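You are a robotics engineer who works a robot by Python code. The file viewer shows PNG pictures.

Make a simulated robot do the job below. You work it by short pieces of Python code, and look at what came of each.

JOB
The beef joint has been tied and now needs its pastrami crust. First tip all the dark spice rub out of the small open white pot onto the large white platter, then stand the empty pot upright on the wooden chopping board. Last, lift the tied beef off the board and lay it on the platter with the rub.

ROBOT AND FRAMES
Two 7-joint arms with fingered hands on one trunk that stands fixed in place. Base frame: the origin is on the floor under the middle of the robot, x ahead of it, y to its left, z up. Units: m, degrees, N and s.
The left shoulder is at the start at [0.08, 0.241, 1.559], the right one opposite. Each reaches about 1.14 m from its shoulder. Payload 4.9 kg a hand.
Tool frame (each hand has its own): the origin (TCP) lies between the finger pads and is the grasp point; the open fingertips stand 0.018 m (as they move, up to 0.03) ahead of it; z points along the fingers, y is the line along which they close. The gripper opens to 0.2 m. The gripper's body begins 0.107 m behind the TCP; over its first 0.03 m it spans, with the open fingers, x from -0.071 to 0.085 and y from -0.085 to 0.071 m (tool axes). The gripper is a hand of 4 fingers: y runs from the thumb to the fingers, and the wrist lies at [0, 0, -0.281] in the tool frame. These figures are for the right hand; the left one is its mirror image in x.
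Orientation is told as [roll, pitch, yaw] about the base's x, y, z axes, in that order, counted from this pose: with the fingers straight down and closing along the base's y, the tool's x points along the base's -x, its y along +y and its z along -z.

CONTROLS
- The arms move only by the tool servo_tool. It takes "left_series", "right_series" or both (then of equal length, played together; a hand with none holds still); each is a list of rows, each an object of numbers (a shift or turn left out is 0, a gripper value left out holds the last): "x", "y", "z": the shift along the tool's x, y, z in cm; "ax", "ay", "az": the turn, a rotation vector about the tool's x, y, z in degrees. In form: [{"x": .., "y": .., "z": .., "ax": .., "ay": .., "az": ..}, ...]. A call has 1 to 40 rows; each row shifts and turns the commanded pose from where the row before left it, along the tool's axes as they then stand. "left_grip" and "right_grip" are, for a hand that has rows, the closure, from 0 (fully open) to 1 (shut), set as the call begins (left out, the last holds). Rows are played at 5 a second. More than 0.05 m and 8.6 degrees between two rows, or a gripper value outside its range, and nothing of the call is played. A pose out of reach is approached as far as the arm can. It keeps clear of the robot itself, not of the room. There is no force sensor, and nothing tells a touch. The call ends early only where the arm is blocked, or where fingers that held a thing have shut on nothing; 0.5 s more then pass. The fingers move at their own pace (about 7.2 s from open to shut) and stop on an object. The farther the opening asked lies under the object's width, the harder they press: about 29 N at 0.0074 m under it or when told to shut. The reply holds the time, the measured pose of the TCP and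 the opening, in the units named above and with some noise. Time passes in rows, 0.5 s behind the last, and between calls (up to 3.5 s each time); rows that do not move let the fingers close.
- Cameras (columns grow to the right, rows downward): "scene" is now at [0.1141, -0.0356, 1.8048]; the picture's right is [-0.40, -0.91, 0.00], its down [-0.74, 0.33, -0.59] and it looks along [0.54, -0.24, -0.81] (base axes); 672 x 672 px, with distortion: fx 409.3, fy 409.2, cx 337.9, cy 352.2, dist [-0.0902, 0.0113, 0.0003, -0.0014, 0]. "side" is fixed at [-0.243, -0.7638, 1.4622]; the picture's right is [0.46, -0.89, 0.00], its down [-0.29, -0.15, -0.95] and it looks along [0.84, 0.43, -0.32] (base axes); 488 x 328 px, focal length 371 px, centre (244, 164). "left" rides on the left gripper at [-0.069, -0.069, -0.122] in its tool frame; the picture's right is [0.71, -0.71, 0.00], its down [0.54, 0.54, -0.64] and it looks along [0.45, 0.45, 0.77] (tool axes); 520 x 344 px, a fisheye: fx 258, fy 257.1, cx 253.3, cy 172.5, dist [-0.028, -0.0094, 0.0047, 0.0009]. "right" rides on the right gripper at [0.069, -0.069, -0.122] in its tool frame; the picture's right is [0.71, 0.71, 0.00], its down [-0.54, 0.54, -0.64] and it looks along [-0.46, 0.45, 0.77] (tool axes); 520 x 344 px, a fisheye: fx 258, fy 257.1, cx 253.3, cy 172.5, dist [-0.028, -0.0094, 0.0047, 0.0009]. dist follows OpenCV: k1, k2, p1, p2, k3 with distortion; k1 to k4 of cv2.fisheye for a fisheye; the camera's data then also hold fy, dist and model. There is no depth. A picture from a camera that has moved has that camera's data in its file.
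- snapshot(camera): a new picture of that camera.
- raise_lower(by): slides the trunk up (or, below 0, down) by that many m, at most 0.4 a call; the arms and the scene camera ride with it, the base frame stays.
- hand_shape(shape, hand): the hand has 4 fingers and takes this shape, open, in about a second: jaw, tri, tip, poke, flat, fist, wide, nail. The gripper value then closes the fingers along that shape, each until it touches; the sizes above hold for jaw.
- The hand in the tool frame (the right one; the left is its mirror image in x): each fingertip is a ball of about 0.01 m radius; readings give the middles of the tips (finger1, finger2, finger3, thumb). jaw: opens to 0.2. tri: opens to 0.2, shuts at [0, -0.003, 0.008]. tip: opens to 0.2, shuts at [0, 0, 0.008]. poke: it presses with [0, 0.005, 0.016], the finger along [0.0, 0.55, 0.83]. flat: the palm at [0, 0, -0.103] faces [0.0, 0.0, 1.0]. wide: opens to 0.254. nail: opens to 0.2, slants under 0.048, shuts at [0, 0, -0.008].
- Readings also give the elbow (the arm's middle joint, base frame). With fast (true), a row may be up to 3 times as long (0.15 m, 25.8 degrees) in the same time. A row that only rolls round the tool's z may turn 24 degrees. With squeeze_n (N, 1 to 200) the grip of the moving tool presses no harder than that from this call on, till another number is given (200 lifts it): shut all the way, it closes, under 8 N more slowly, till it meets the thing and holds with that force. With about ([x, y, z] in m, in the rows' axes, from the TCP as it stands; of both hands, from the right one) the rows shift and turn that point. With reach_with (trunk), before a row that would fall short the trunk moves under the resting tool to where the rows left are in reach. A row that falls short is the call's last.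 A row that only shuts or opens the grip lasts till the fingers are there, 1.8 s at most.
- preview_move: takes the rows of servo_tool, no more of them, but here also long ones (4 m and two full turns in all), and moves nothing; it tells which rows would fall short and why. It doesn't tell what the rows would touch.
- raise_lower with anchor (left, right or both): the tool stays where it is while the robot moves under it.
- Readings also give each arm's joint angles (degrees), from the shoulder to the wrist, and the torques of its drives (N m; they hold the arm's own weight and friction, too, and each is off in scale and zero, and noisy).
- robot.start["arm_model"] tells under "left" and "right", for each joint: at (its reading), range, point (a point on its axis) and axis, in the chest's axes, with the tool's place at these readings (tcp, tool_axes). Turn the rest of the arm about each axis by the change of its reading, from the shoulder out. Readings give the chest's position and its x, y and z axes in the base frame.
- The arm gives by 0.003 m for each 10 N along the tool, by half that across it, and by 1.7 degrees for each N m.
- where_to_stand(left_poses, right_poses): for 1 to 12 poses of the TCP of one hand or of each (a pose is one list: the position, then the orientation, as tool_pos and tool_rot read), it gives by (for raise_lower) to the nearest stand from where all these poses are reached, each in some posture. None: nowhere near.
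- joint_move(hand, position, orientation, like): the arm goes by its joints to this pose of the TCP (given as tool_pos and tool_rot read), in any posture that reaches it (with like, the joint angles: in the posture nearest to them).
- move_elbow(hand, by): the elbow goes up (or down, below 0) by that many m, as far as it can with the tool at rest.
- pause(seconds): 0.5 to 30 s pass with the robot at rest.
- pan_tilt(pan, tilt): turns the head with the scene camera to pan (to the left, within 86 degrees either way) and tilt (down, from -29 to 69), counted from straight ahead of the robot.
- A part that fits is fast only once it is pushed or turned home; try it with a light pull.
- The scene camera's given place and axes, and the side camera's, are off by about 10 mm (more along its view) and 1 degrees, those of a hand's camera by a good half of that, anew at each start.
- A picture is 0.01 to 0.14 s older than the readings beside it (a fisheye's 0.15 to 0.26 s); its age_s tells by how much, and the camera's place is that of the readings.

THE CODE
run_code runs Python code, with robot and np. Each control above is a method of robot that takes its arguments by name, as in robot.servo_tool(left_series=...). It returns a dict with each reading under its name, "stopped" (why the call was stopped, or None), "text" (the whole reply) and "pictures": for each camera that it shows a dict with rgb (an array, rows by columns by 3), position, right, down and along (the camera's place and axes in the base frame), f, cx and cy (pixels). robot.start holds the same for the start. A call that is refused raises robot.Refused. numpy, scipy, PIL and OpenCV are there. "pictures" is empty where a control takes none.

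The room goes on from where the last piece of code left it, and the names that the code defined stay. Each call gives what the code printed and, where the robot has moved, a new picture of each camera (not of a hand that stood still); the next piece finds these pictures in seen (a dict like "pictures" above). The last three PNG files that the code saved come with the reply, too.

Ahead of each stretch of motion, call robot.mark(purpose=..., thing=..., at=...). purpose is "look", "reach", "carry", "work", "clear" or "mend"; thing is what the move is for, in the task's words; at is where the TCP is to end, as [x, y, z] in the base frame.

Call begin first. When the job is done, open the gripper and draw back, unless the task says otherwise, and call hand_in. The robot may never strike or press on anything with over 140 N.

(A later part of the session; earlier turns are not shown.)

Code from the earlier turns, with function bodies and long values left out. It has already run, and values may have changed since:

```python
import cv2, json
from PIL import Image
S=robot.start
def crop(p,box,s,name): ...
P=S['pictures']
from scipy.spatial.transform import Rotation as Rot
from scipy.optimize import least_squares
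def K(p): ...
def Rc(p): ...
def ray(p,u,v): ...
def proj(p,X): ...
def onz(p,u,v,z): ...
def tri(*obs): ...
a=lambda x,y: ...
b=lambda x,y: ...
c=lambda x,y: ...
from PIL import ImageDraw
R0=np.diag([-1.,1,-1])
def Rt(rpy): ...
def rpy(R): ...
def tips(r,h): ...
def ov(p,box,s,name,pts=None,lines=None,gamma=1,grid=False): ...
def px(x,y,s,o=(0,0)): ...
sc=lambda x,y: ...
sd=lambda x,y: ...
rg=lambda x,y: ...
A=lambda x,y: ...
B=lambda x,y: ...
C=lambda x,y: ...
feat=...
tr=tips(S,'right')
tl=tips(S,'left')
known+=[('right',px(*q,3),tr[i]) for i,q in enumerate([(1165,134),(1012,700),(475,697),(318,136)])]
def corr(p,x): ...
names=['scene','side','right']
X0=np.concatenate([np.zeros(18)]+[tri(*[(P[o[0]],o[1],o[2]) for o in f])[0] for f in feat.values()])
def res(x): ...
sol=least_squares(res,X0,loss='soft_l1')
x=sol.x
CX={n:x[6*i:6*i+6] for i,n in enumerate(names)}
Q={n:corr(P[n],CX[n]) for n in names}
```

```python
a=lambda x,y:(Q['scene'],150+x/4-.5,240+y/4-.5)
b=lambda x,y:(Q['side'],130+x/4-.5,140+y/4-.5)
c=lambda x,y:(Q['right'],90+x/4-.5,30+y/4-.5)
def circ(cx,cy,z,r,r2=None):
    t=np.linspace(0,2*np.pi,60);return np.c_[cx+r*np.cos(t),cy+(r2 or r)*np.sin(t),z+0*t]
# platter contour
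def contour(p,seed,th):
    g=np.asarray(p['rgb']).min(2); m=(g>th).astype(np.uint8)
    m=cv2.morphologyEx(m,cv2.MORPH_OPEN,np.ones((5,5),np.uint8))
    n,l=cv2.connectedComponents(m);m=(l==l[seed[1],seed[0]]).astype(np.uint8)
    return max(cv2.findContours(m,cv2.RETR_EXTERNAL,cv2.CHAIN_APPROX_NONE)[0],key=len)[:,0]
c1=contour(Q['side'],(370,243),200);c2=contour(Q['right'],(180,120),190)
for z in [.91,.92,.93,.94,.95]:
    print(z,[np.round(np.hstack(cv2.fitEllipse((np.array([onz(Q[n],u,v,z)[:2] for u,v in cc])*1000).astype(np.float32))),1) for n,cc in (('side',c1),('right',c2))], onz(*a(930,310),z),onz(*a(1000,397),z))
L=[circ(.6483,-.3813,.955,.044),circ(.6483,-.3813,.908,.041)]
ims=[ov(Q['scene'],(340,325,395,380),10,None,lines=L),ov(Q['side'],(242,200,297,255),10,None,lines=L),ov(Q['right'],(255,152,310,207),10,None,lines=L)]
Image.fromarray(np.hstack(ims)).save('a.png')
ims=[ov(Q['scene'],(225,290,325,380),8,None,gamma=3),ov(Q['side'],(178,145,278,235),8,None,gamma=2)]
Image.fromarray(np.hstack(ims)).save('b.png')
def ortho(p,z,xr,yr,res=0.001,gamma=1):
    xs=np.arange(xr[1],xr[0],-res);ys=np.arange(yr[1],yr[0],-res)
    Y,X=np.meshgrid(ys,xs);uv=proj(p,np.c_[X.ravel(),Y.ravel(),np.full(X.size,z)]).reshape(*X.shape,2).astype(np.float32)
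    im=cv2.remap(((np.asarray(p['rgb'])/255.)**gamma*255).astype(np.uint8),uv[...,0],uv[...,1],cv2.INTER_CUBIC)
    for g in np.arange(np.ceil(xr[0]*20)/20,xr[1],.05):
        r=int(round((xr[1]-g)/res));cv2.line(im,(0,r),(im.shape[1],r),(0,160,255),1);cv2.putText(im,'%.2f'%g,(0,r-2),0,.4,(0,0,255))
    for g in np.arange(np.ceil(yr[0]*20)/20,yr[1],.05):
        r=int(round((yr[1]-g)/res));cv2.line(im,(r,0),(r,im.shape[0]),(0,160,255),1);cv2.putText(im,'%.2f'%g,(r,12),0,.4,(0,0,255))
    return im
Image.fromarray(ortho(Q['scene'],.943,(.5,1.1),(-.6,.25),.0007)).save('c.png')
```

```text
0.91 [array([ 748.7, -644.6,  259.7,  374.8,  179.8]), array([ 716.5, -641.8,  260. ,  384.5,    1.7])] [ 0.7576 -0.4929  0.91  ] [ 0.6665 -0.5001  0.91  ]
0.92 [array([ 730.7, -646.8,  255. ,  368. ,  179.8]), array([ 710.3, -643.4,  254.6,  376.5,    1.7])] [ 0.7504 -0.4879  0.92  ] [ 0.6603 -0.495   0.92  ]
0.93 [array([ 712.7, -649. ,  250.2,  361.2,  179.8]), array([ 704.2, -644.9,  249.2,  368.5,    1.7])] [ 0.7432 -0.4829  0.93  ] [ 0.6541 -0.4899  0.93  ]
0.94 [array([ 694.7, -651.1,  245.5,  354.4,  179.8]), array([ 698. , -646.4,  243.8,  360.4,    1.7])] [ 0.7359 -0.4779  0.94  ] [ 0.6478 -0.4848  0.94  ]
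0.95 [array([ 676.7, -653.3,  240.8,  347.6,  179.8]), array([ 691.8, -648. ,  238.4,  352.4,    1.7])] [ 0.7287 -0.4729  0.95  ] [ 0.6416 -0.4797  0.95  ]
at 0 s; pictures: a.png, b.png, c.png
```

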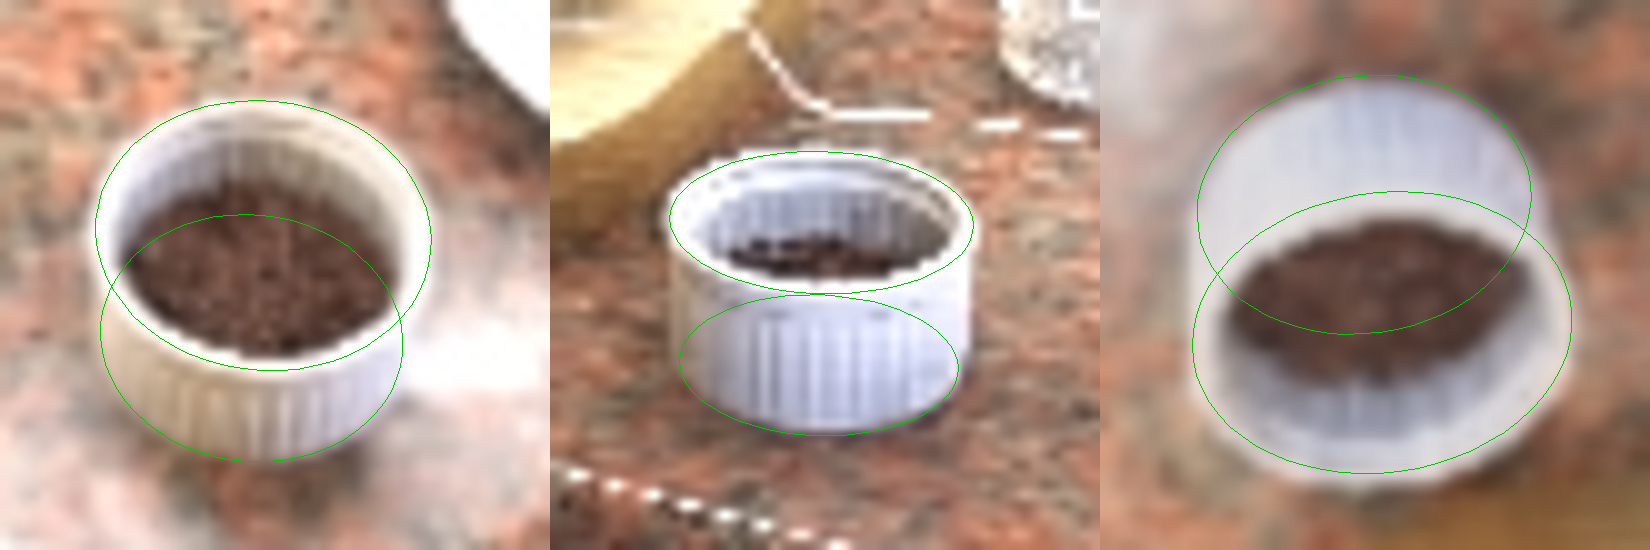

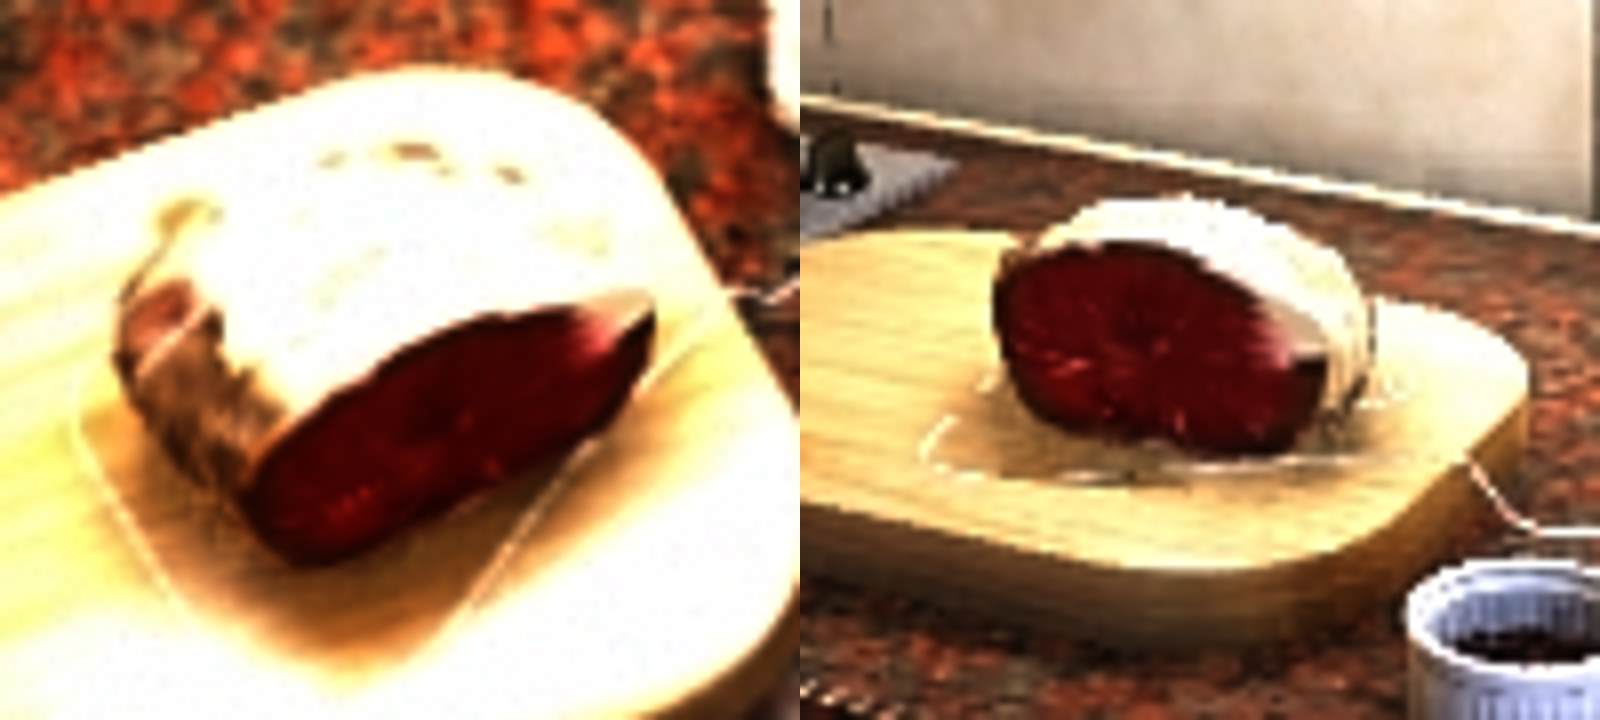

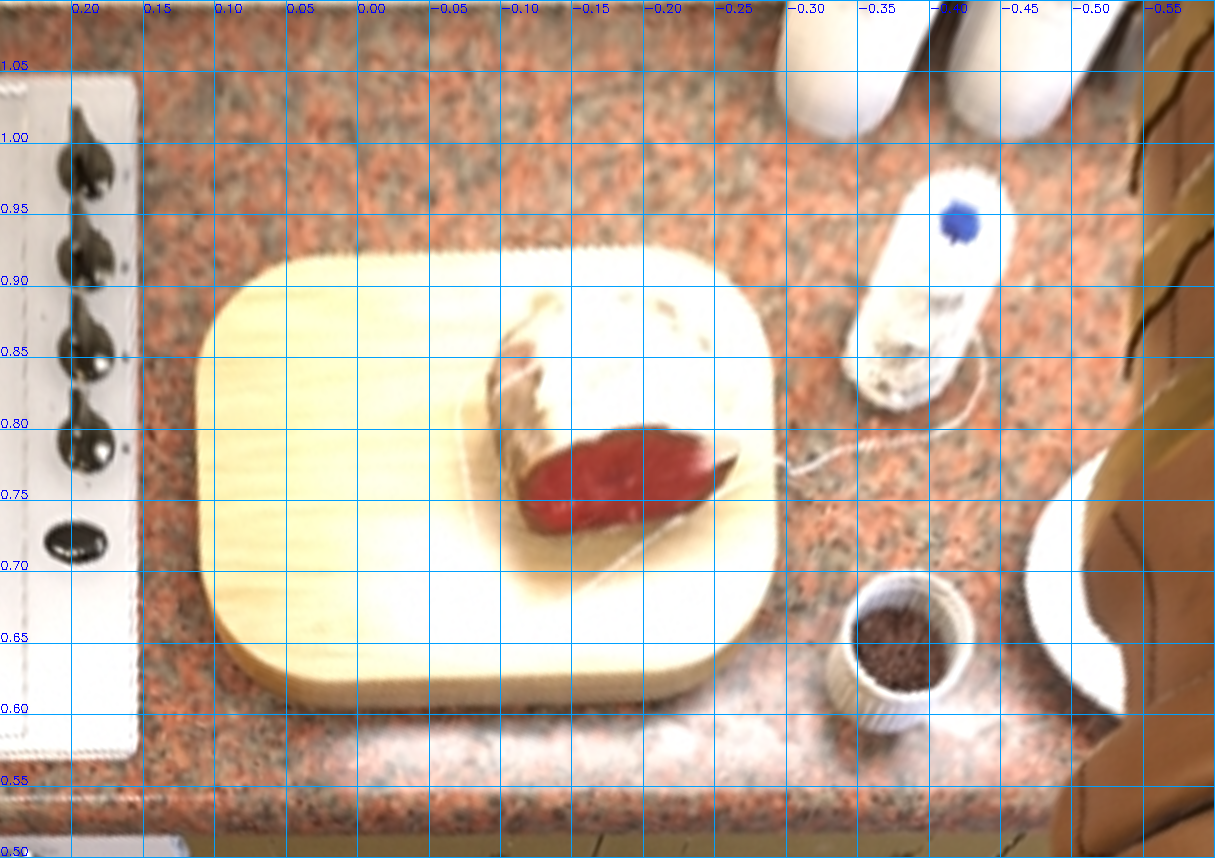

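```python
from scipy.spatial.transform import Slerp
from scipy.interpolate import CubicSpline, PchipInterpolator
sQ=lambda x,y:(Q['scene'],)+px(x,y,2); dQ=lambda x,y:(Q['side'],)+px(x,y,3)
def onx(p,u,v,x):
    o,d=ray(p,u,v); return o+d*(x-o[0])/d[0]
for xx in (.82,.83,.84): print('cab',onx(*sQ(400,346),xx),onx(*dQ(700,158),xx),onx(*dQ(497,155),xx),onx(*dQ(1383,165),xx))
print('edge',onz(*dQ(900,785),.907),onz(*dQ(500,687),.907),onz(*sQ(1250,572),.907))
def rows(p0,R0_,poses):
    out=[];p=np.array(p0,float);R=R0_
    for q,Rq in poses:
        d=R.T@(np.array(q)-p)*100;w=Rot.from_matrix(R.T@Rq).as_rotvec(degrees=True)
        out.append(dict(x=float(d[0]),y=float(d[1]),z=float(d[2]),ax=float(w[0]),ay=float(w[1]),az=float(w[2])));p=np.array(q,float);R=Rq
    return out
cur=[np.array(S['right_tool_pos']),Rt(S['right_tool_rot'])]
ZC=.907; AL=16
u=np.array([-1,1,0])/2**.5; ax=np.cross([0,0,1],u)
def Rp(th): return Rot.from_rotvec(ax*np.radians(th)).as_matrix()
Rg=Rp(-AL)@R0
G=np.array([.6483,-.3813,ZC+.028]); pg=G-Rg[:,2]*.02
print(Rg,rpy(Rg),pg)
seq=[(pg+[0,0,.08],Rg),(pg,Rg),(pg+[0,0,.08],Rg),([.70,-.66,1.03],Rp(20)@Rg),([.70,-.66,1.02],Rp(90)@Rg),([.70,-.66,1.04],Rp(115)@Rg),([.70,-.66,1.07],Rp(130)@Rg),([.70,-.66,1.09],Rp(140)@Rg),([.70,-.66,1.10],Rp(150)@Rg),([.68,-.55,1.10],Rp(30)@Rg),([.65,-.2,1.10],Rg),([.735,.02,1.06],Rg),([.735,.02,.99],Rg)]
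r=robot.preview_move(right_series=rows(*cur,seq));print(r['text'])
```

```text
cab [ 0.82   -0.1007  1.4234] [ 0.82   -0.175   1.4184] [0.82   0.0917 1.4185] [ 0.82   -0.7994  1.4205]
cab [ 0.83   -0.1016  1.418 ] [ 0.83   -0.1695  1.418 ] [0.83   0.0997 1.4181] [ 0.83   -0.7997  1.4201]
cab [ 0.84   -0.1024  1.4125] [ 0.84   -0.1639  1.4176] [0.84   0.1078 1.4177] [ 0.84   -0.8001  1.4197]
edge [ 0.5663 -0.5062  0.907 ] [ 0.5487 -0.0825  0.907 ] [ 0.5582 -1.313   0.907 ]
[[-0.9806  0.0194 -0.1949]
 [-0.0194  0.9806  0.1949]
 [ 0.1949  0.1949 -0.9613]] [11.4619 11.2392  1.1315] [ 0.6522 -0.3852  0.9542]
every row is in reach
right fingertips at the last pose, as now bent (base frame): [[0.625, 0.02, 1.003], [0.734, 0.129, 1.003], [0.839, 0.024, 0.961], [0.73, -0.086, 0.961]]
at 0 s; pictures: scene, side
```

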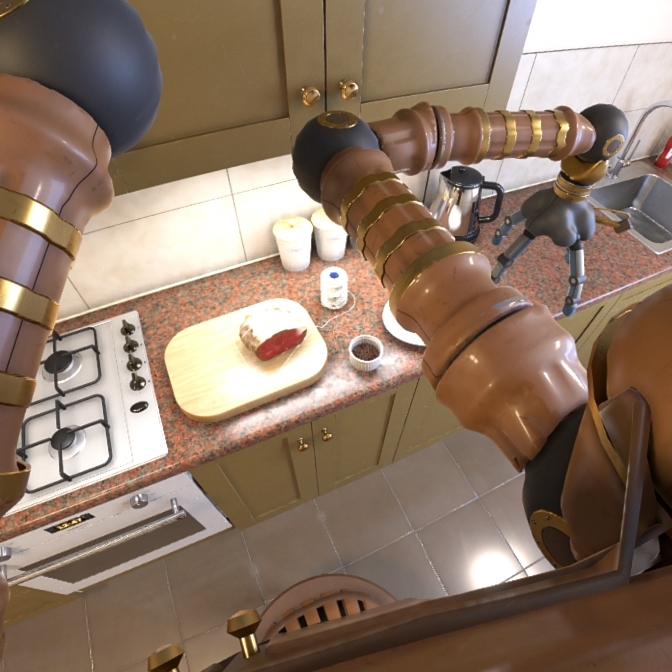

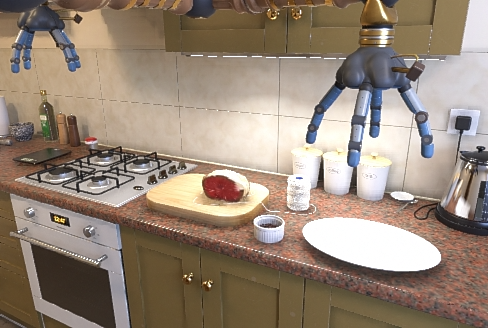

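```python
LOG=[]
def play(poses,grip=None,**kw):
    global cur,r
    if grip is not None: kw['right_grip']=float(grip)
    r=robot.servo_tool(right_series=rows(*cur,poses),**kw)
    cur=[np.array(poses[-1][0],float),poses[-1][1]];LOG.append(r)
    print('stopped',r['stopped'],'t',r['clock'],'pos',r['right_tool_pos'],'cmd',cur[0],'rot',r['right_tool_rot'],rpy(cur[1]))
    print(' w',r['right_gripper_width'],r['right_fingertips'],'\n q',r['right_joint angles'],'tau',r['right_joint torques'],'elb',r['right_elbow'],'chest',r['chest position'])
    return r
def ease(n,a=.3):
    t=np.linspace(0,1,1001);v=np.minimum(1,np.minimum(t,1-t)/a);s=np.cumsum(v);s=(s-s[0])/(s[-1]-s[0])
    return np.interp(np.arange(1,n+1)/n,t,s)
def bez(pts,s):
    pts=[np.array(p,float) for p in pts]
    while len(pts)>1: pts=[(1-s)*p+s*q for p,q in zip(pts,pts[1:])]
    return pts[0]
def curve(ctrl,R1,n,start=None):
    p0,Ra=start or cur;sl=Slerp([0,1],Rot.from_matrix([Ra,R1]))
    T=np.linspace(0,1,200);Pp=np.array([bez([p0]+list(ctrl),t) for t in T]);L=np.r_[0,np.cumsum(np.linalg.norm(np.diff(Pp,axis=0),axis=1))]
    return [(bez([p0]+list(ctrl),np.interp(s*L[-1],L,T)),sl(min(s,1)).as_matrix()) for s in ease(n)]
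pre=pg+[0,0,.07]
robot.mark(purpose='reach',thing='small open white pot',at=pg.tolist())
play(curve([pre+[0,0,.12],pre],Rg,15),grip=.41)
```

```text
stopped None t 4.0 pos [0.6499, -0.3822, 1.0256] cmd [ 0.6522 -0.3852  1.0242] rot [11.1, 11.1, 1.2] [11.4619 11.2392  1.1315]
 w 0.1179 [[0.0683, -0.0003, 0.0083], [-0.0006, 0.0693, 0.0079], [-0.069, -0.0003, 0.008], [-0.0002, -0.0687, 0.0082]] 
 q [-23.0, 77.8, 109.6, 83.3, 95.5, 84.1, 26.5] tau [-1.02, 29.13, -13.68, 2.23, -0.15, 0.58, -0.1] elb [0.4943, -0.1084, 1.4535] chest [0.0081, -0.0003, 1.5608]
at 4 s; pictures: scene, right, side
```

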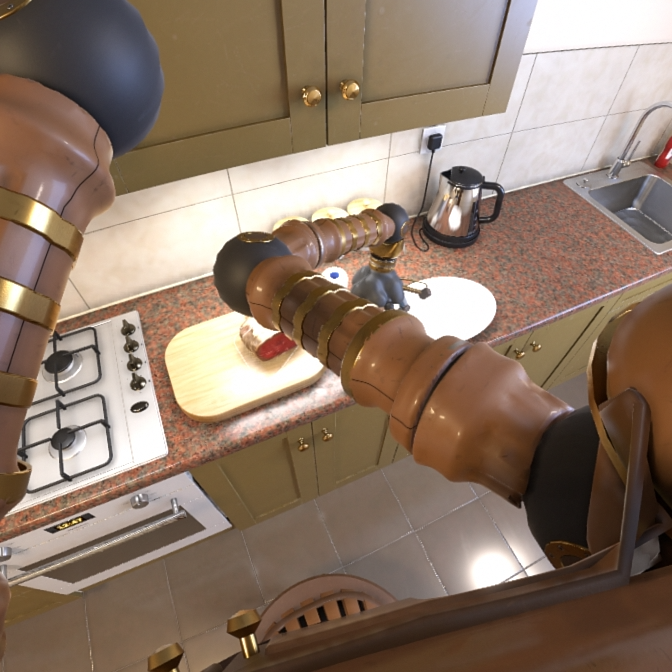

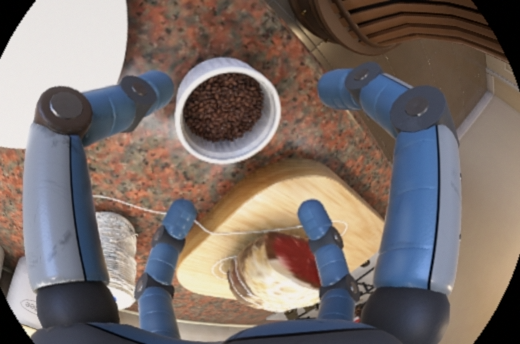

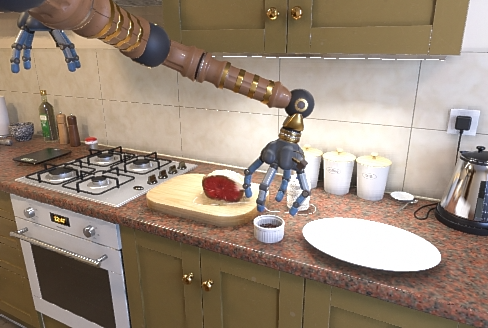

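```python
def snap(n):
    s=robot.snapshot(camera=n); return corr(s['pictures'][n],CX[n]),s
h1,s1=snap('right');d1,s2=snap('side');c1s,s3=snap('scene')
for s in (s1,s2,s3): print(s.get('right_tool_pos'),s.get('right_tool_rot'),s.get('clock'))
L=[circ(.6483,-.3813,.955,.045),circ(.6483,-.3813,.907,.041)]
ov(h1,(0,0,520,344),3,'a.png',tips(r,'right'),L)
ov(d1,(220,120,340,250),8,'b.png',tips(r,'right'),L)
ov(c1s,(360,240,520,360),6,'c.png',None,[circ(.698,-.648,.938,.123,.18)],gamma=3)
```

```text
None None None
None None None
None None None
at 4 s; pictures: a.png, b.png, c.png
```

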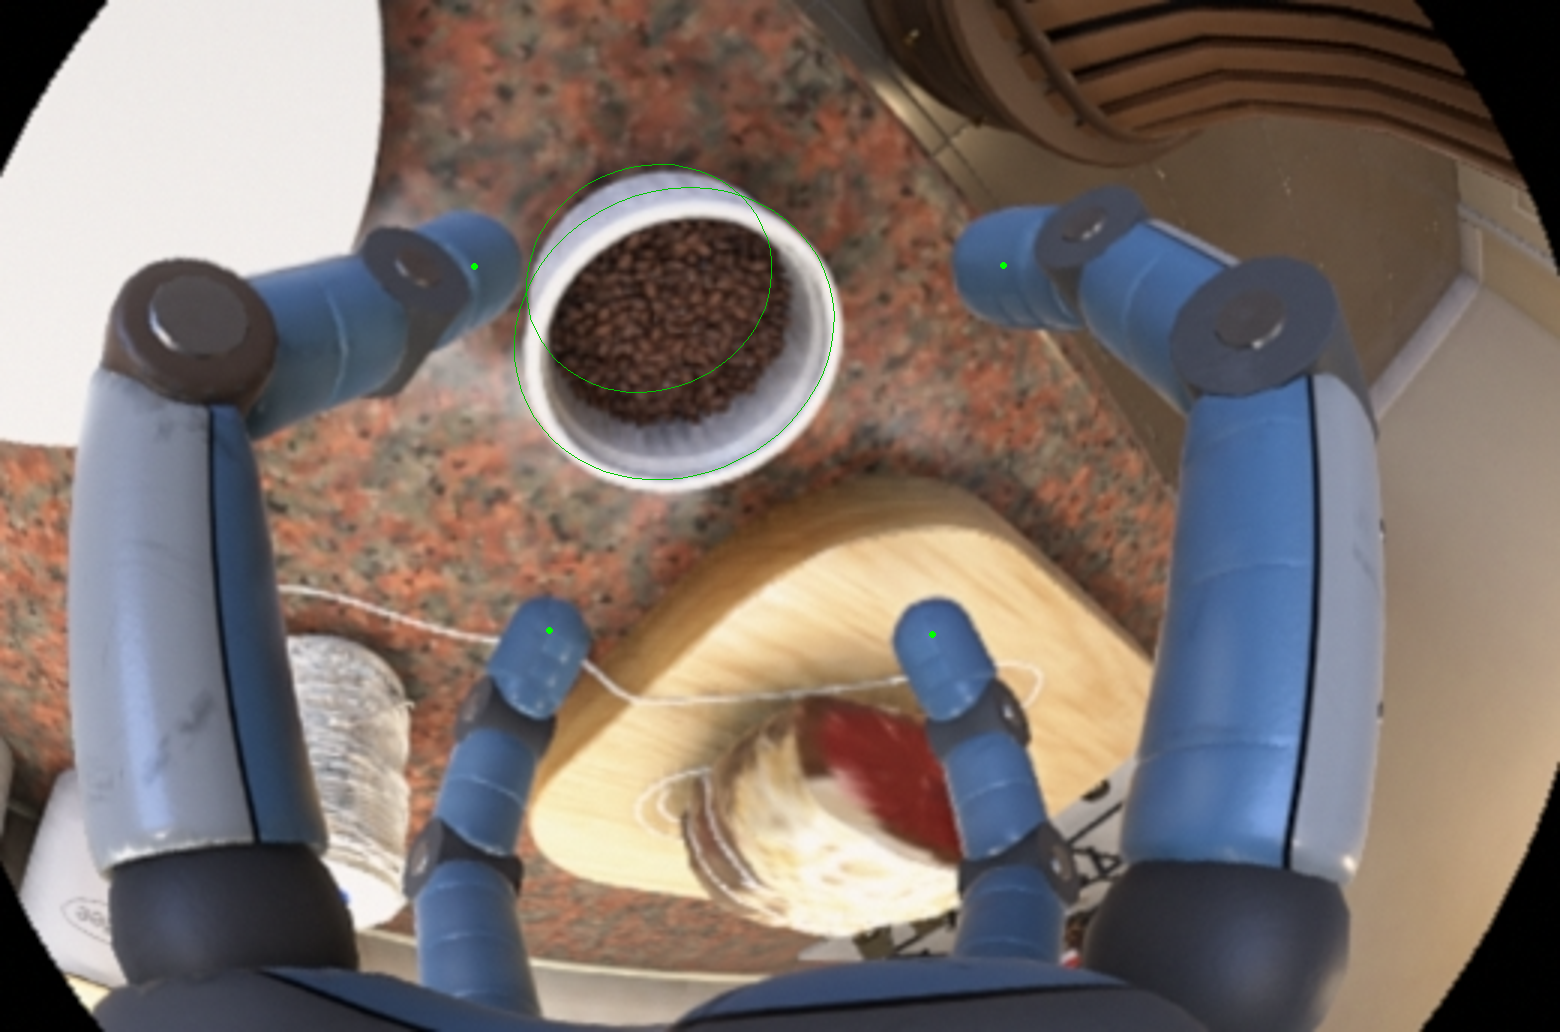

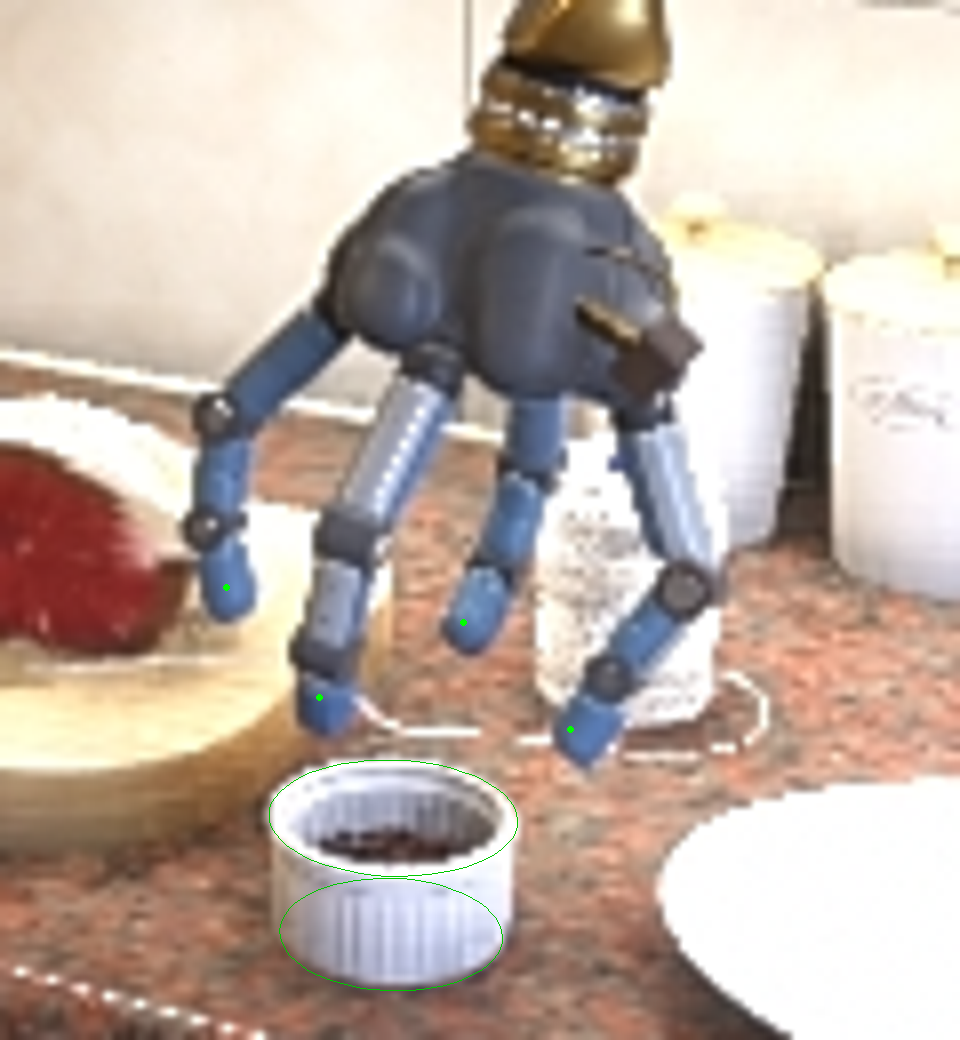

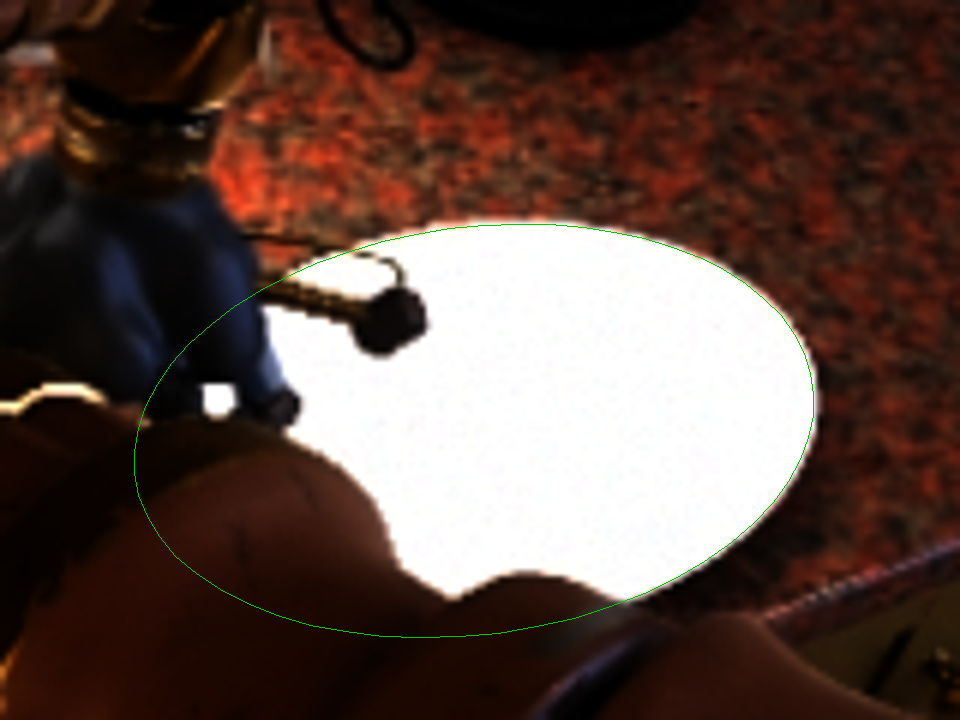

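```python
RAW={'scene':P['scene'],'side':P['side'],'right':P['right'],'right1':s1['pictures']['right'],'side1':s2['pictures']['side']}
cam=lambda n:n.rstrip('0123456789')
r1=lambda x,y:('right1',)+px(x,y,3)
feat2=dict(feat);feat2.pop('pot');feat2['str']=feat['str']+[r1(636,701)]
t1=tips(r,'right')
known2=known+[('right1',px(*q,3),t1[i]) for i,q in enumerate([(1004,266),(934,634),(551,634),(472,261)])]+[('side1',px(*q,8,(220,120)),t1[i]) for i,q in enumerate([(327,708),(229,594),(469,629),(583,739)])]
rim=[r1(*q) for q in [(523,360),(545,283),(600,226),(700,199),(790,232),(843,325),(815,415),(745,475),(670,493),(590,472),(540,420)]]
f10=lambda n,o,x,y:(n,)+px(x,y,10,o)
rim+=[f10('scene',(340,325),*q) for q in [(91,228),(257,99),(435,238),(272,373)]]+[f10('side',(242,200),*q) for q in [(115,218),(265,149),(428,224),(272,296)]]+[f10('right',(255,152),*q) for q in [(93,350),(478,328),(265,485)]]
base=[r1(*q) for q in [(560,218),(610,181),(665,169),(720,181)]]+[f10('scene',(340,325),*q) for q in [(257,461),(150,422),(370,410)]]+[f10('side',(242,200),*q) for q in [(275,433),(170,412),(380,405)]]+[f10('right',(255,152),*q) for q in [(275,82),(160,118),(390,125)]]
nf=len(feat2)
X0=np.concatenate([x[:18]]+[tri(*[(RAW[o[0]],o[1],o[2]) for o in f])[0] for f in feat2.values()]+[[.648,-.381,.955,.045,.907,.042]])
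def res2(x):
    cx={n:x[6*i:6*i+6] for i,n in enumerate(names)}
    Q={n:corr(RAW[n],cx[cam(n)]) for n in RAW};r=[]
    for j,f in enumerate(feat2.values()):
        for o in f: r+=list((proj(Q[o[0]],x[18+3*j:21+3*j])[0]-o[1:])/0.7)
    for n,u,X in known2: r+=list((proj(Q[n],X)[0]-u)/(1.5 if cam(n)=='right' else .8))
    sg=np.array([.008,.008,.014,.013,.013,.013])
    r+=list(x[:6]/sg)+list(x[6:12]/sg)+list(x[12:18]/sg/.55)
    pc=x[-6:]
    for pts,z,rad in ((rim,pc[2],pc[3]),(base,pc[4],pc[5])):
        for n,uu,v in pts:
            X=onz(Q[n],uu,v,z);dist=np.linalg.norm(X-Q[n]['position'])
            r.append((np.linalg.norm(X[:2]-pc[:2])-rad)/(dist/Q[n]['f']*1.0))
    return np.array(r)
sol=least_squares(res2,X0,loss='soft_l1');x2=sol.x
print(x2[:18].reshape(3,6),np.round(sol.fun,1),x2[-6:])
for j,k in enumerate(feat2):print(k,x2[18+3*j:21+3*j])
```

```text
[[ 0.0071  0.0013 -0.0134  0.0003  0.0171  0.0038]
 [ 0.0024  0.0031  0.0048  0.0043 -0.0046  0.0038]
 [ 0.0026  0.0011  0.0037  0.0047  0.016   0.0008]] [ 0.1 -0.3  0.   0.6  0.2  0.2  0.2 -0.1 -0.3  0.2 -0.2  0.3  0.   0.
 -0.1 -0.  -0.1  0.   0.  -0.1 -0.1  0.1 -0.2  0.4  0.3 -0.6  0.1 -0.2
 -0.5 -0.1 -0.2 -0.3  0.  -0.1 -0.2  0.1 -0.   0.   0.  -0.   2.1  0.4
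  0.8  0.5  0.  -0.  -0.   0.  -0.1  0.7  1.1 -0.3  0.  -0.1 -0.1  0.1
 -0.1 -0.6 -2.6 -1.4  1.4  1.2 -0.9 -1.2  1.7  0.9 -0.7 -1.   0.4  0.2
  0.2 -0.3  1.2 -0.1  1.4  0.6  0.3  0.9 -0.4  1.   0.1  0.2  0.5  1.
 -0.4  0.8  1.6  1.3  0.1 -1.5 -0.5 -1.8 -1.2  0.1  0.6  0.2 -0.1  0.2
 -0.2 -0.4  0.5  1.4 -1.  -0.5 -0.1  0.1 -0.4  0.  -1.5 -0.4  0.9  0.2
 -1.   0.   1.3  0.3  0.3  0.4  0.3  0.3 -0.4  0.3  0.6  0.2  0.5  0.7
  2.2  0.1 -0.3  0.1  0.7 -0.  -1.4 -0.1  0.2  1.   0.9 -0.3 -1.  -0.4
 -0.4  0.5  0.2 -0.4 -0.2  0.6  0.8 -0.2 -0.  -0.  -0.   0.3  0.3 -0.
 -0.1 -0.7 -0.5  0.2 -0.  -0.   0.2  0.  -0.8] [ 0.6488 -0.3782  0.9581  0.0449  0.9124  0.0423]
spool [ 0.8753 -0.3888  1.0172]
k1 [ 0.5485 -0.2218  0.7515]
k2 [ 0.5478 -0.1488  0.7523]
u1 [ 0.8022 -0.3119  1.5274]
u2 [ 0.8022 -0.3845  1.5272]
hb [1.0773 0.1635 0.919 ]
hf [0.5891 0.1644 0.9158]
ign [0.7375 0.2031 0.9241]
c3 [ 1.01   -0.6063  1.0944]
ket [ 1.0246 -0.8964  1.1476]
ok [0.548  0.2782 0.8123]
tile [ 1.1436 -0.1993  1.1671]
str [ 0.7759 -0.2907  0.9493]
at 4 s; pictures: none, as the robot has not moved
```

```python
CX={n:x2[6*i:6*i+6] for i,n in enumerate(names)};Q={n:corr(RAW[n],CX[cam(n)]) for n in RAW}
ZC=.911
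cur=[np.array(r['right_tool_pos']),Rt(r['right_tool_rot'])]
G=np.array([.6488,-.3782,.9385]); pg=G-Rg[:,2]*.008
play(curve([pg+[0,0,.04],pg],Rg,7),grip=.44)
hA=corr(r['pictures']['right'],CX['right']) if r['pictures'] else None
play([tuple(cur)]*2,grip=1,squeeze_n=15)
h,_=snap('right');d,_=snap('side')
L=[circ(.6488,-.3782,.958,.045),circ(.6488,-.3782,.912,.042)]
ov(h,(0,0,520,344),3,'a.png',tips(r,'right'),L)
ov(d,(220,140,340,260),8,'b.png',tips(r,'right'),L)
```

```text
stopped None t 5.7 pos [0.6524, -0.3812, 0.9453] cmd [ 0.6504 -0.3798  0.9462] rot [11.7, 11.3, 1.0] [11.4619 11.2392  1.1315]
 w 0.1108 [[0.0649, -0.0007, 0.008], [0.0004, 0.0646, 0.0077], [-0.0652, 0.0003, 0.0089], [0.0003, -0.0647, 0.0075]] 
 q [-20.1, 71.8, 112.3, 74.8, 99.2, 80.0, 30.1] tau [-1.31, 29.17, -13.04, 3.64, -0.26, 0.32, 0.1] elb [0.4877, -0.13, 1.402] chest [0.0077, -0.0013, 1.5584]
stopped None t 8.1 pos [0.6519, -0.3808, 0.9451] cmd [ 0.6504 -0.3798  0.9462] rot [11.6, 11.2, 0.9] [11.4619 11.2392  1.1315]
 w 0.0827 [[0.0515, -0.0005, 0.0079], [-0.0005, 0.0532, 0.0081], [-0.0508, 0.0011, 0.0082], [-0.0001, -0.051, 0.0079]] 
 q [-20.3, 71.9, 112.4, 75.1, 99.3, 79.9, 30.0] tau [-0.54, 28.45, -14.48, 2.33, -0.39, 0.68, 0.0] elb [0.4865, -0.1304, 1.4049] chest [0.0079, -0.0013, 1.5583]
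at 8 s; pictures: scene, right, side, a.png, b.png
```

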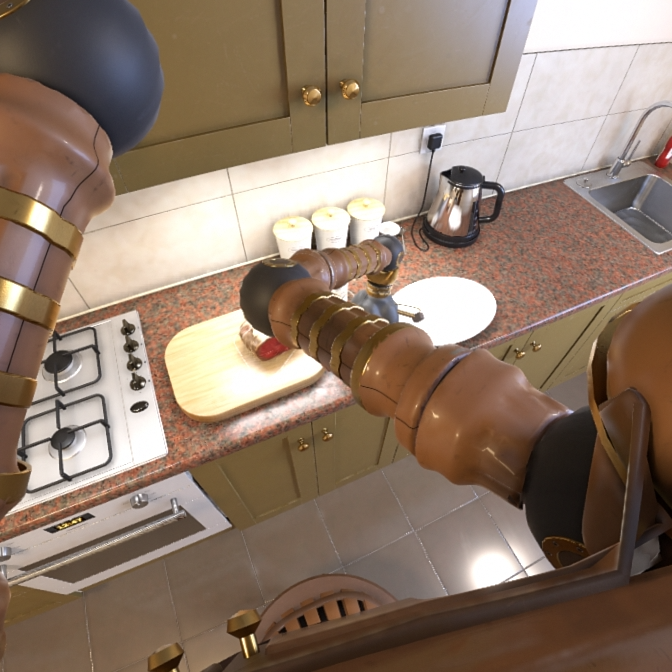

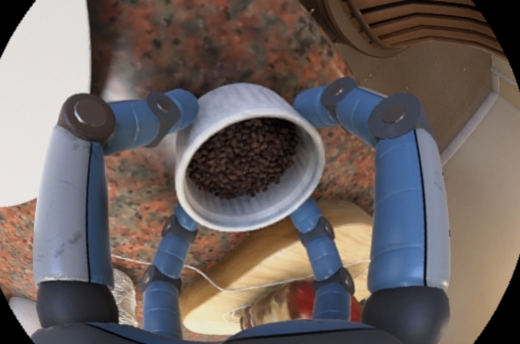

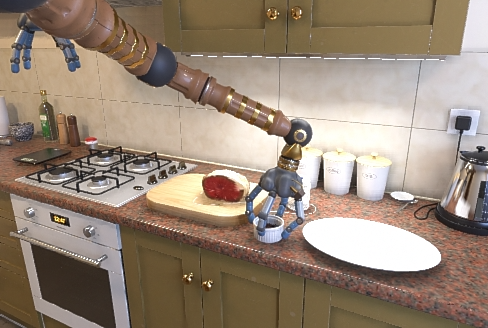

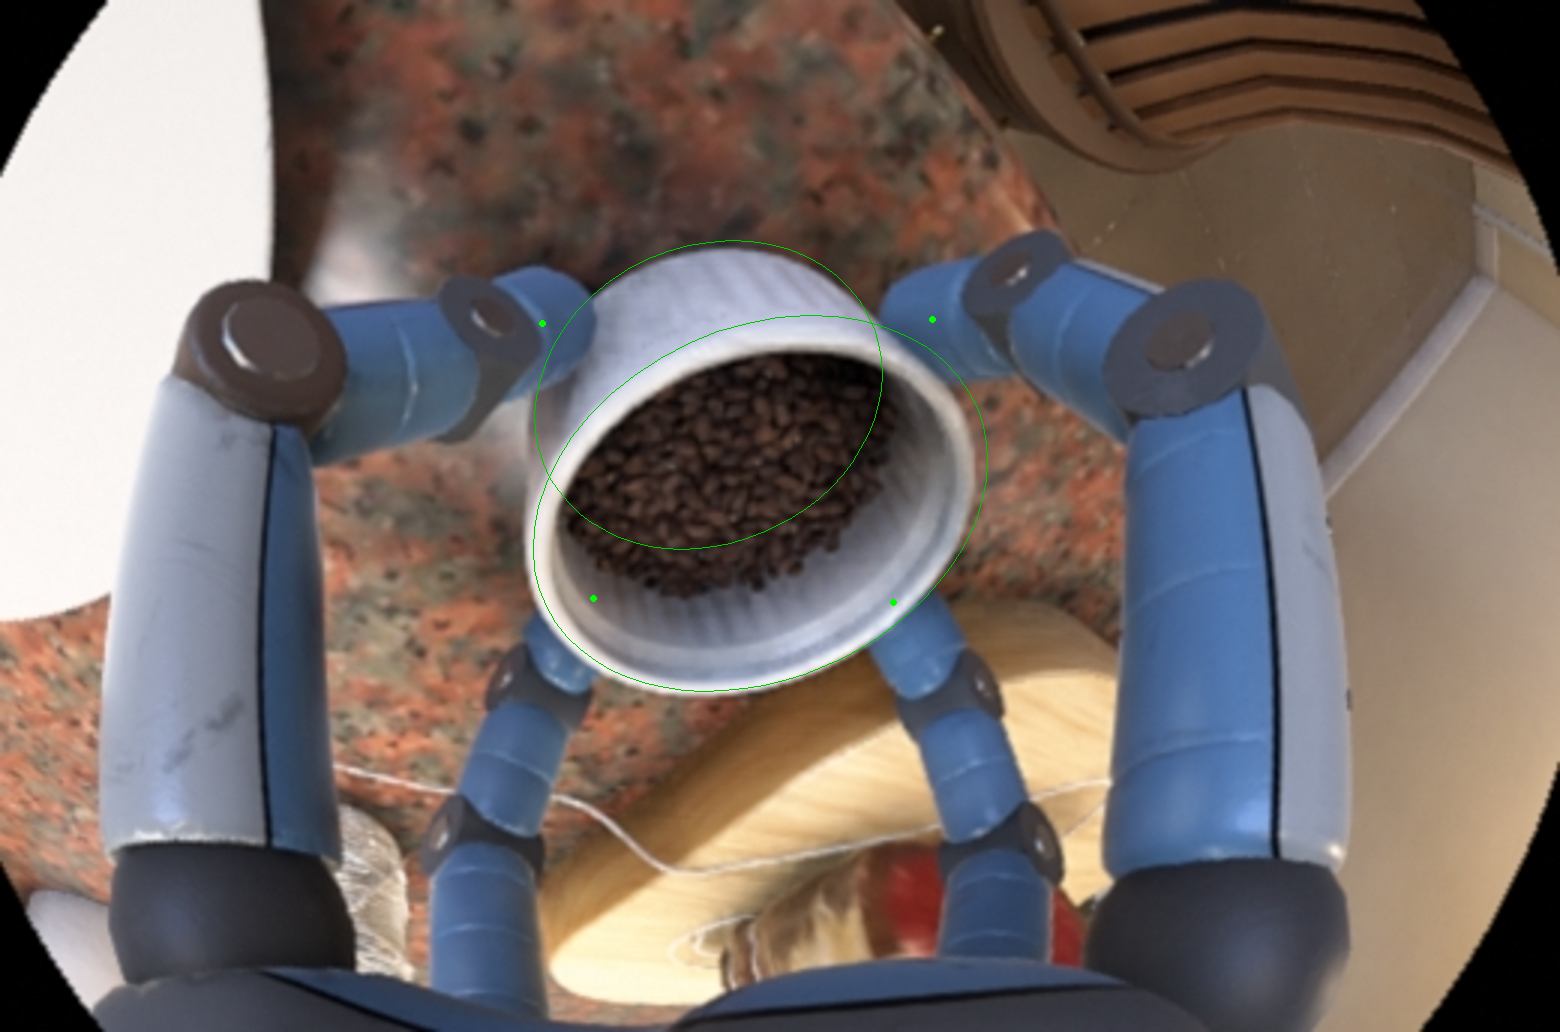

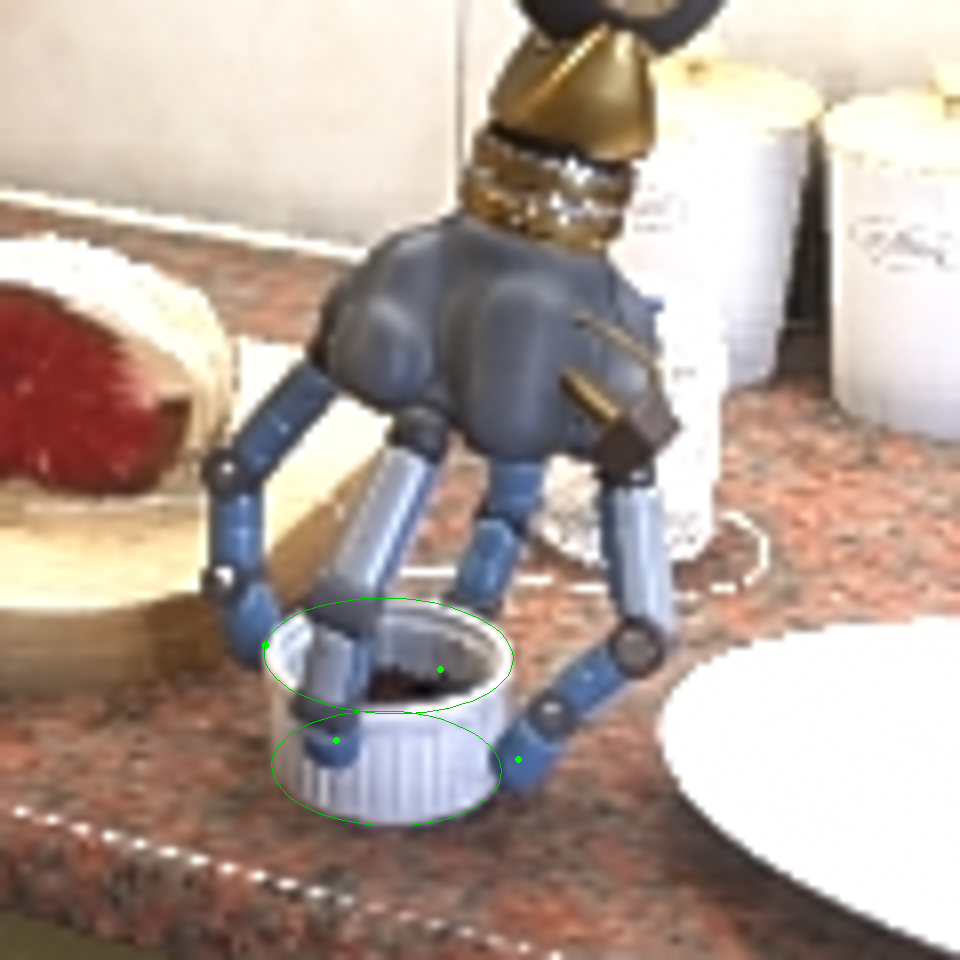

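```python
hG=h;rG=r
def toolcam(h,r):
    # hand camera in the tool frame
    R=Rt(r['right_tool_rot']);q=dict(h);q['position']=R.T@(h['position']-np.array(r['right_tool_pos']))
    for k in ('right','down','along'): q[k]=R.T@h[k]
    return q
TC=toolcam(h,r);print(TC['position'],TC['along'])
def fitrim(pts):
    rs=[ray(TC,*px(*q,3)) for q in pts]
    def f(x):
        n=np.array([x[3],x[4],-1]);n/=np.linalg.norm(n)
        return [np.linalg.norm(o+d*((x[:3]-o)@n)/(d@n)-x[:3])-.045 for o,d in rs]
    s=least_squares(f,[0,0,-.01,.2,.2]);n=np.array([s.x[3],s.x[4],-1]);n/=np.linalg.norm(n);return s.x[:3],n,np.abs(s.fun).max()
cr,nr,e=fitrim([(526,545),(552,463),(625,388),(715,342),(805,328),(900,347),(958,400),(975,470),(945,570),(865,648),(790,683),(700,697),(610,675),(550,620)])
print(cr,nr,e,'world',np.array(r['right_tool_pos'])+Rt(r['right_tool_rot'])@cr,Rt(r['right_tool_rot'])@nr)
for z in (.935,.94,.945): print(z,[np.round(np.hstack(cv2.fitEllipse((np.array([onz(Q[n],uu,v,z)[:2] for uu,v in cc])*1000).astype(np.float32))),1) for n,cc in (('side',c1),('right',c2))])
rimT=Rg.T@(np.array([0,0,.0195]))+[0,0,.008]; lipT=rimT+Rg.T@u*.044
sph=[]
for dv in ([1,0],[0,1],[-1,0],[0,-1]):
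    for rr,z,rad in ((.093,-.05,.014),(.069,-.012,.012),(.052,.008,.011)): sph.append([dv[0]*rr,dv[1]*rr,z,rad])
for t in np.arange(0,360,22.5):
    cs=np.array([np.cos(np.radians(t)),np.sin(np.radians(t))])
    sph+= [[*(cs*.052),-.125,.024],[*(cs*.045),-.148,.024]]
    sph+= [[*(rimT+Rg.T@np.r_[cs*.045,0]),0],[*(rimT+Rg.T@np.r_[cs*.043,-.047]),0]]
sph+=[[0,0,-.19,.036],[0,0,-.23,.04],[0,0,-.281,.045],[.072,-.072,-.125,.025]];sph=np.array(sph)
gx,gy=np.meshgrid(np.arange(.548,.9,.004),np.arange(-.9,-.3,.004));rho=np.hypot((gx-.696)/.124,(gy+.647)/.181)
gz=np.where(rho<1,.923+.02*np.minimum(1,(rho/.9)**2),ZC)
from scipy.spatial import cKDTree
tree=cKDTree(np.c_[gx.ravel(),gy.ravel(),gz.ravel()])
def clear(p,R):
    W=p+sph[:,:3]@R.T;dd=tree.query(W)[0]-sph[:,3];return dd.min(),dd.argmin()
lipxy=np.array([.71,-.68])
for th in range(20,151,10):
    R=Rp(th)@Rg
    for z in np.arange(1.15,.9,-.002):
        cl=clear(np.r_[lipxy,z]-R@lipT,R)
        if cl[0]<.012: break
    print(th,round(z,3),sph[cl[1]],np.r_[lipxy,z]-R@lipT)
```

```text
[ 0.0693 -0.0661 -0.1203] [-0.4416  0.4648  0.7674]
[ 0.0023  0.006  -0.01  ] [ 0.1982  0.1787 -0.9637] 0.0005231240360795142 world [ 0.6517 -0.3769  0.9563] [-0.0038 -0.0188  0.9998]
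0.935 [array([ 709. , -646.8,  249.3,  358.1,  179.5]), array([ 701.2, -643.2,  246.2,  364.3,    1.4])]
0.94 [array([ 699.9, -647.9,  246.9,  354.6,  179.5]), array([ 698.1, -644. ,  243.5,  360.3,    1.4])]
0.945 [array([ 690.9, -649.1,  244.6,  351.2,  179.5]), array([ 695. , -644.9,  240.8,  356.3,    1.4])]
20 0.98 [0.0239 0.0239 0.0463 0.    ] [ 0.7436 -0.7136  0.9847]
30 0.978 [0.0239 0.0239 0.0463 0.    ] [ 0.7425 -0.7125  0.9909]
40 0.974 [0.0239 0.0239 0.0463 0.    ] [ 0.7404 -0.7104  0.9947]
50 0.968 [0.0239 0.0239 0.0463 0.    ] [ 0.7374 -0.7074  0.9958]
60 0.962 [0.0239 0.0239 0.0463 0.    ] [ 0.7336 -0.7036  0.9961]
70 0.956 [0.0239 0.0239 0.0463 0.    ] [ 0.729  -0.699   0.9954]
80 0.952 [ 0.093  0.    -0.05   0.014] [ 0.7239 -0.6939  0.9955]
90 0.962 [ 0.093  0.    -0.05   0.014] [ 0.7184 -0.6884  1.0082]
100 0.97 [ 0.093  0.    -0.05   0.014] [ 0.7126 -0.6826  1.0176]
110 0.984 [ 0.0318  0.0318 -0.148   0.024 ] [ 0.7067 -0.6767  1.0315]
120 1.01 [ 0.0318  0.0318 -0.148   0.024 ] [ 0.7009 -0.6709  1.0559]
130 1.032 [ 0.0318  0.0318 -0.148   0.024 ] [ 0.6954 -0.6654  1.075 ]
140 1.08 [ 0.     0.    -0.281  0.045] [ 0.6903 -0.6603  1.1187]
150 1.128 [ 0.     0.    -0.281  0.045] [ 0.6859 -0.6559  1.1613]
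at 8 s; pictures: none, as the robot has not moved
```

```python
lipz=PchipInterpolator([20,30,45,60,70,80,90,100,110,120,130,140,150],[1.01,1.0,.985,.972,.967,.966,.970,.978,.992,1.014,1.042,1.084,1.13])
def pour(th):
    R=Rp(th)@Rg;return (np.r_[lipxy,float(lipz(th))]-R@lipT,R)
p30,R30=pour(30)
path=curve([pg+[0,0,.10],p30+[-.03,.12,.04],p30],R30,14)
print([round(clear(*q)[0],3) for q in path])
robot.mark(purpose='carry',thing='small open white pot',at=p30.tolist())
play(path)
h,_=snap('right');ov(h,(0,0,520,344),3,'a.png')
```

```text
[np.float64(0.005), np.float64(0.018), np.float64(0.031), np.float64(0.033), np.float64(0.043), np.float64(0.045), np.float64(0.048), np.float64(0.056), np.float64(0.058), np.float64(0.055), np.float64(0.048), np.float64(0.041), np.float64(0.035), np.float64(0.033)]
stopped None t 12.1 pos [0.7428, -0.7154, 1.012] cmd [ 0.7425 -0.7125  1.0129] rot [-10.0, -9.6, 0.8] [-9.9986 -9.8497  0.8637]
 w 0.0826 [[0.0515, -0.0005, 0.0079], [-0.0005, 0.0532, 0.0081], [-0.0502, 0.0003, 0.0082], [-0.0001, -0.051, 0.0079]] 
 q [5.2, 72.4, 99.5, 59.0, 106.9, 60.2, 20.4] tau [0.41, 34.33, -14.8, 1.9, -0.19, -0.49, 0.03] elb [0.501, -0.3196, 1.4169] chest [0.0078, -0.0018, 1.5588]
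at 12 s; pictures: scene, right, side, a.png
```

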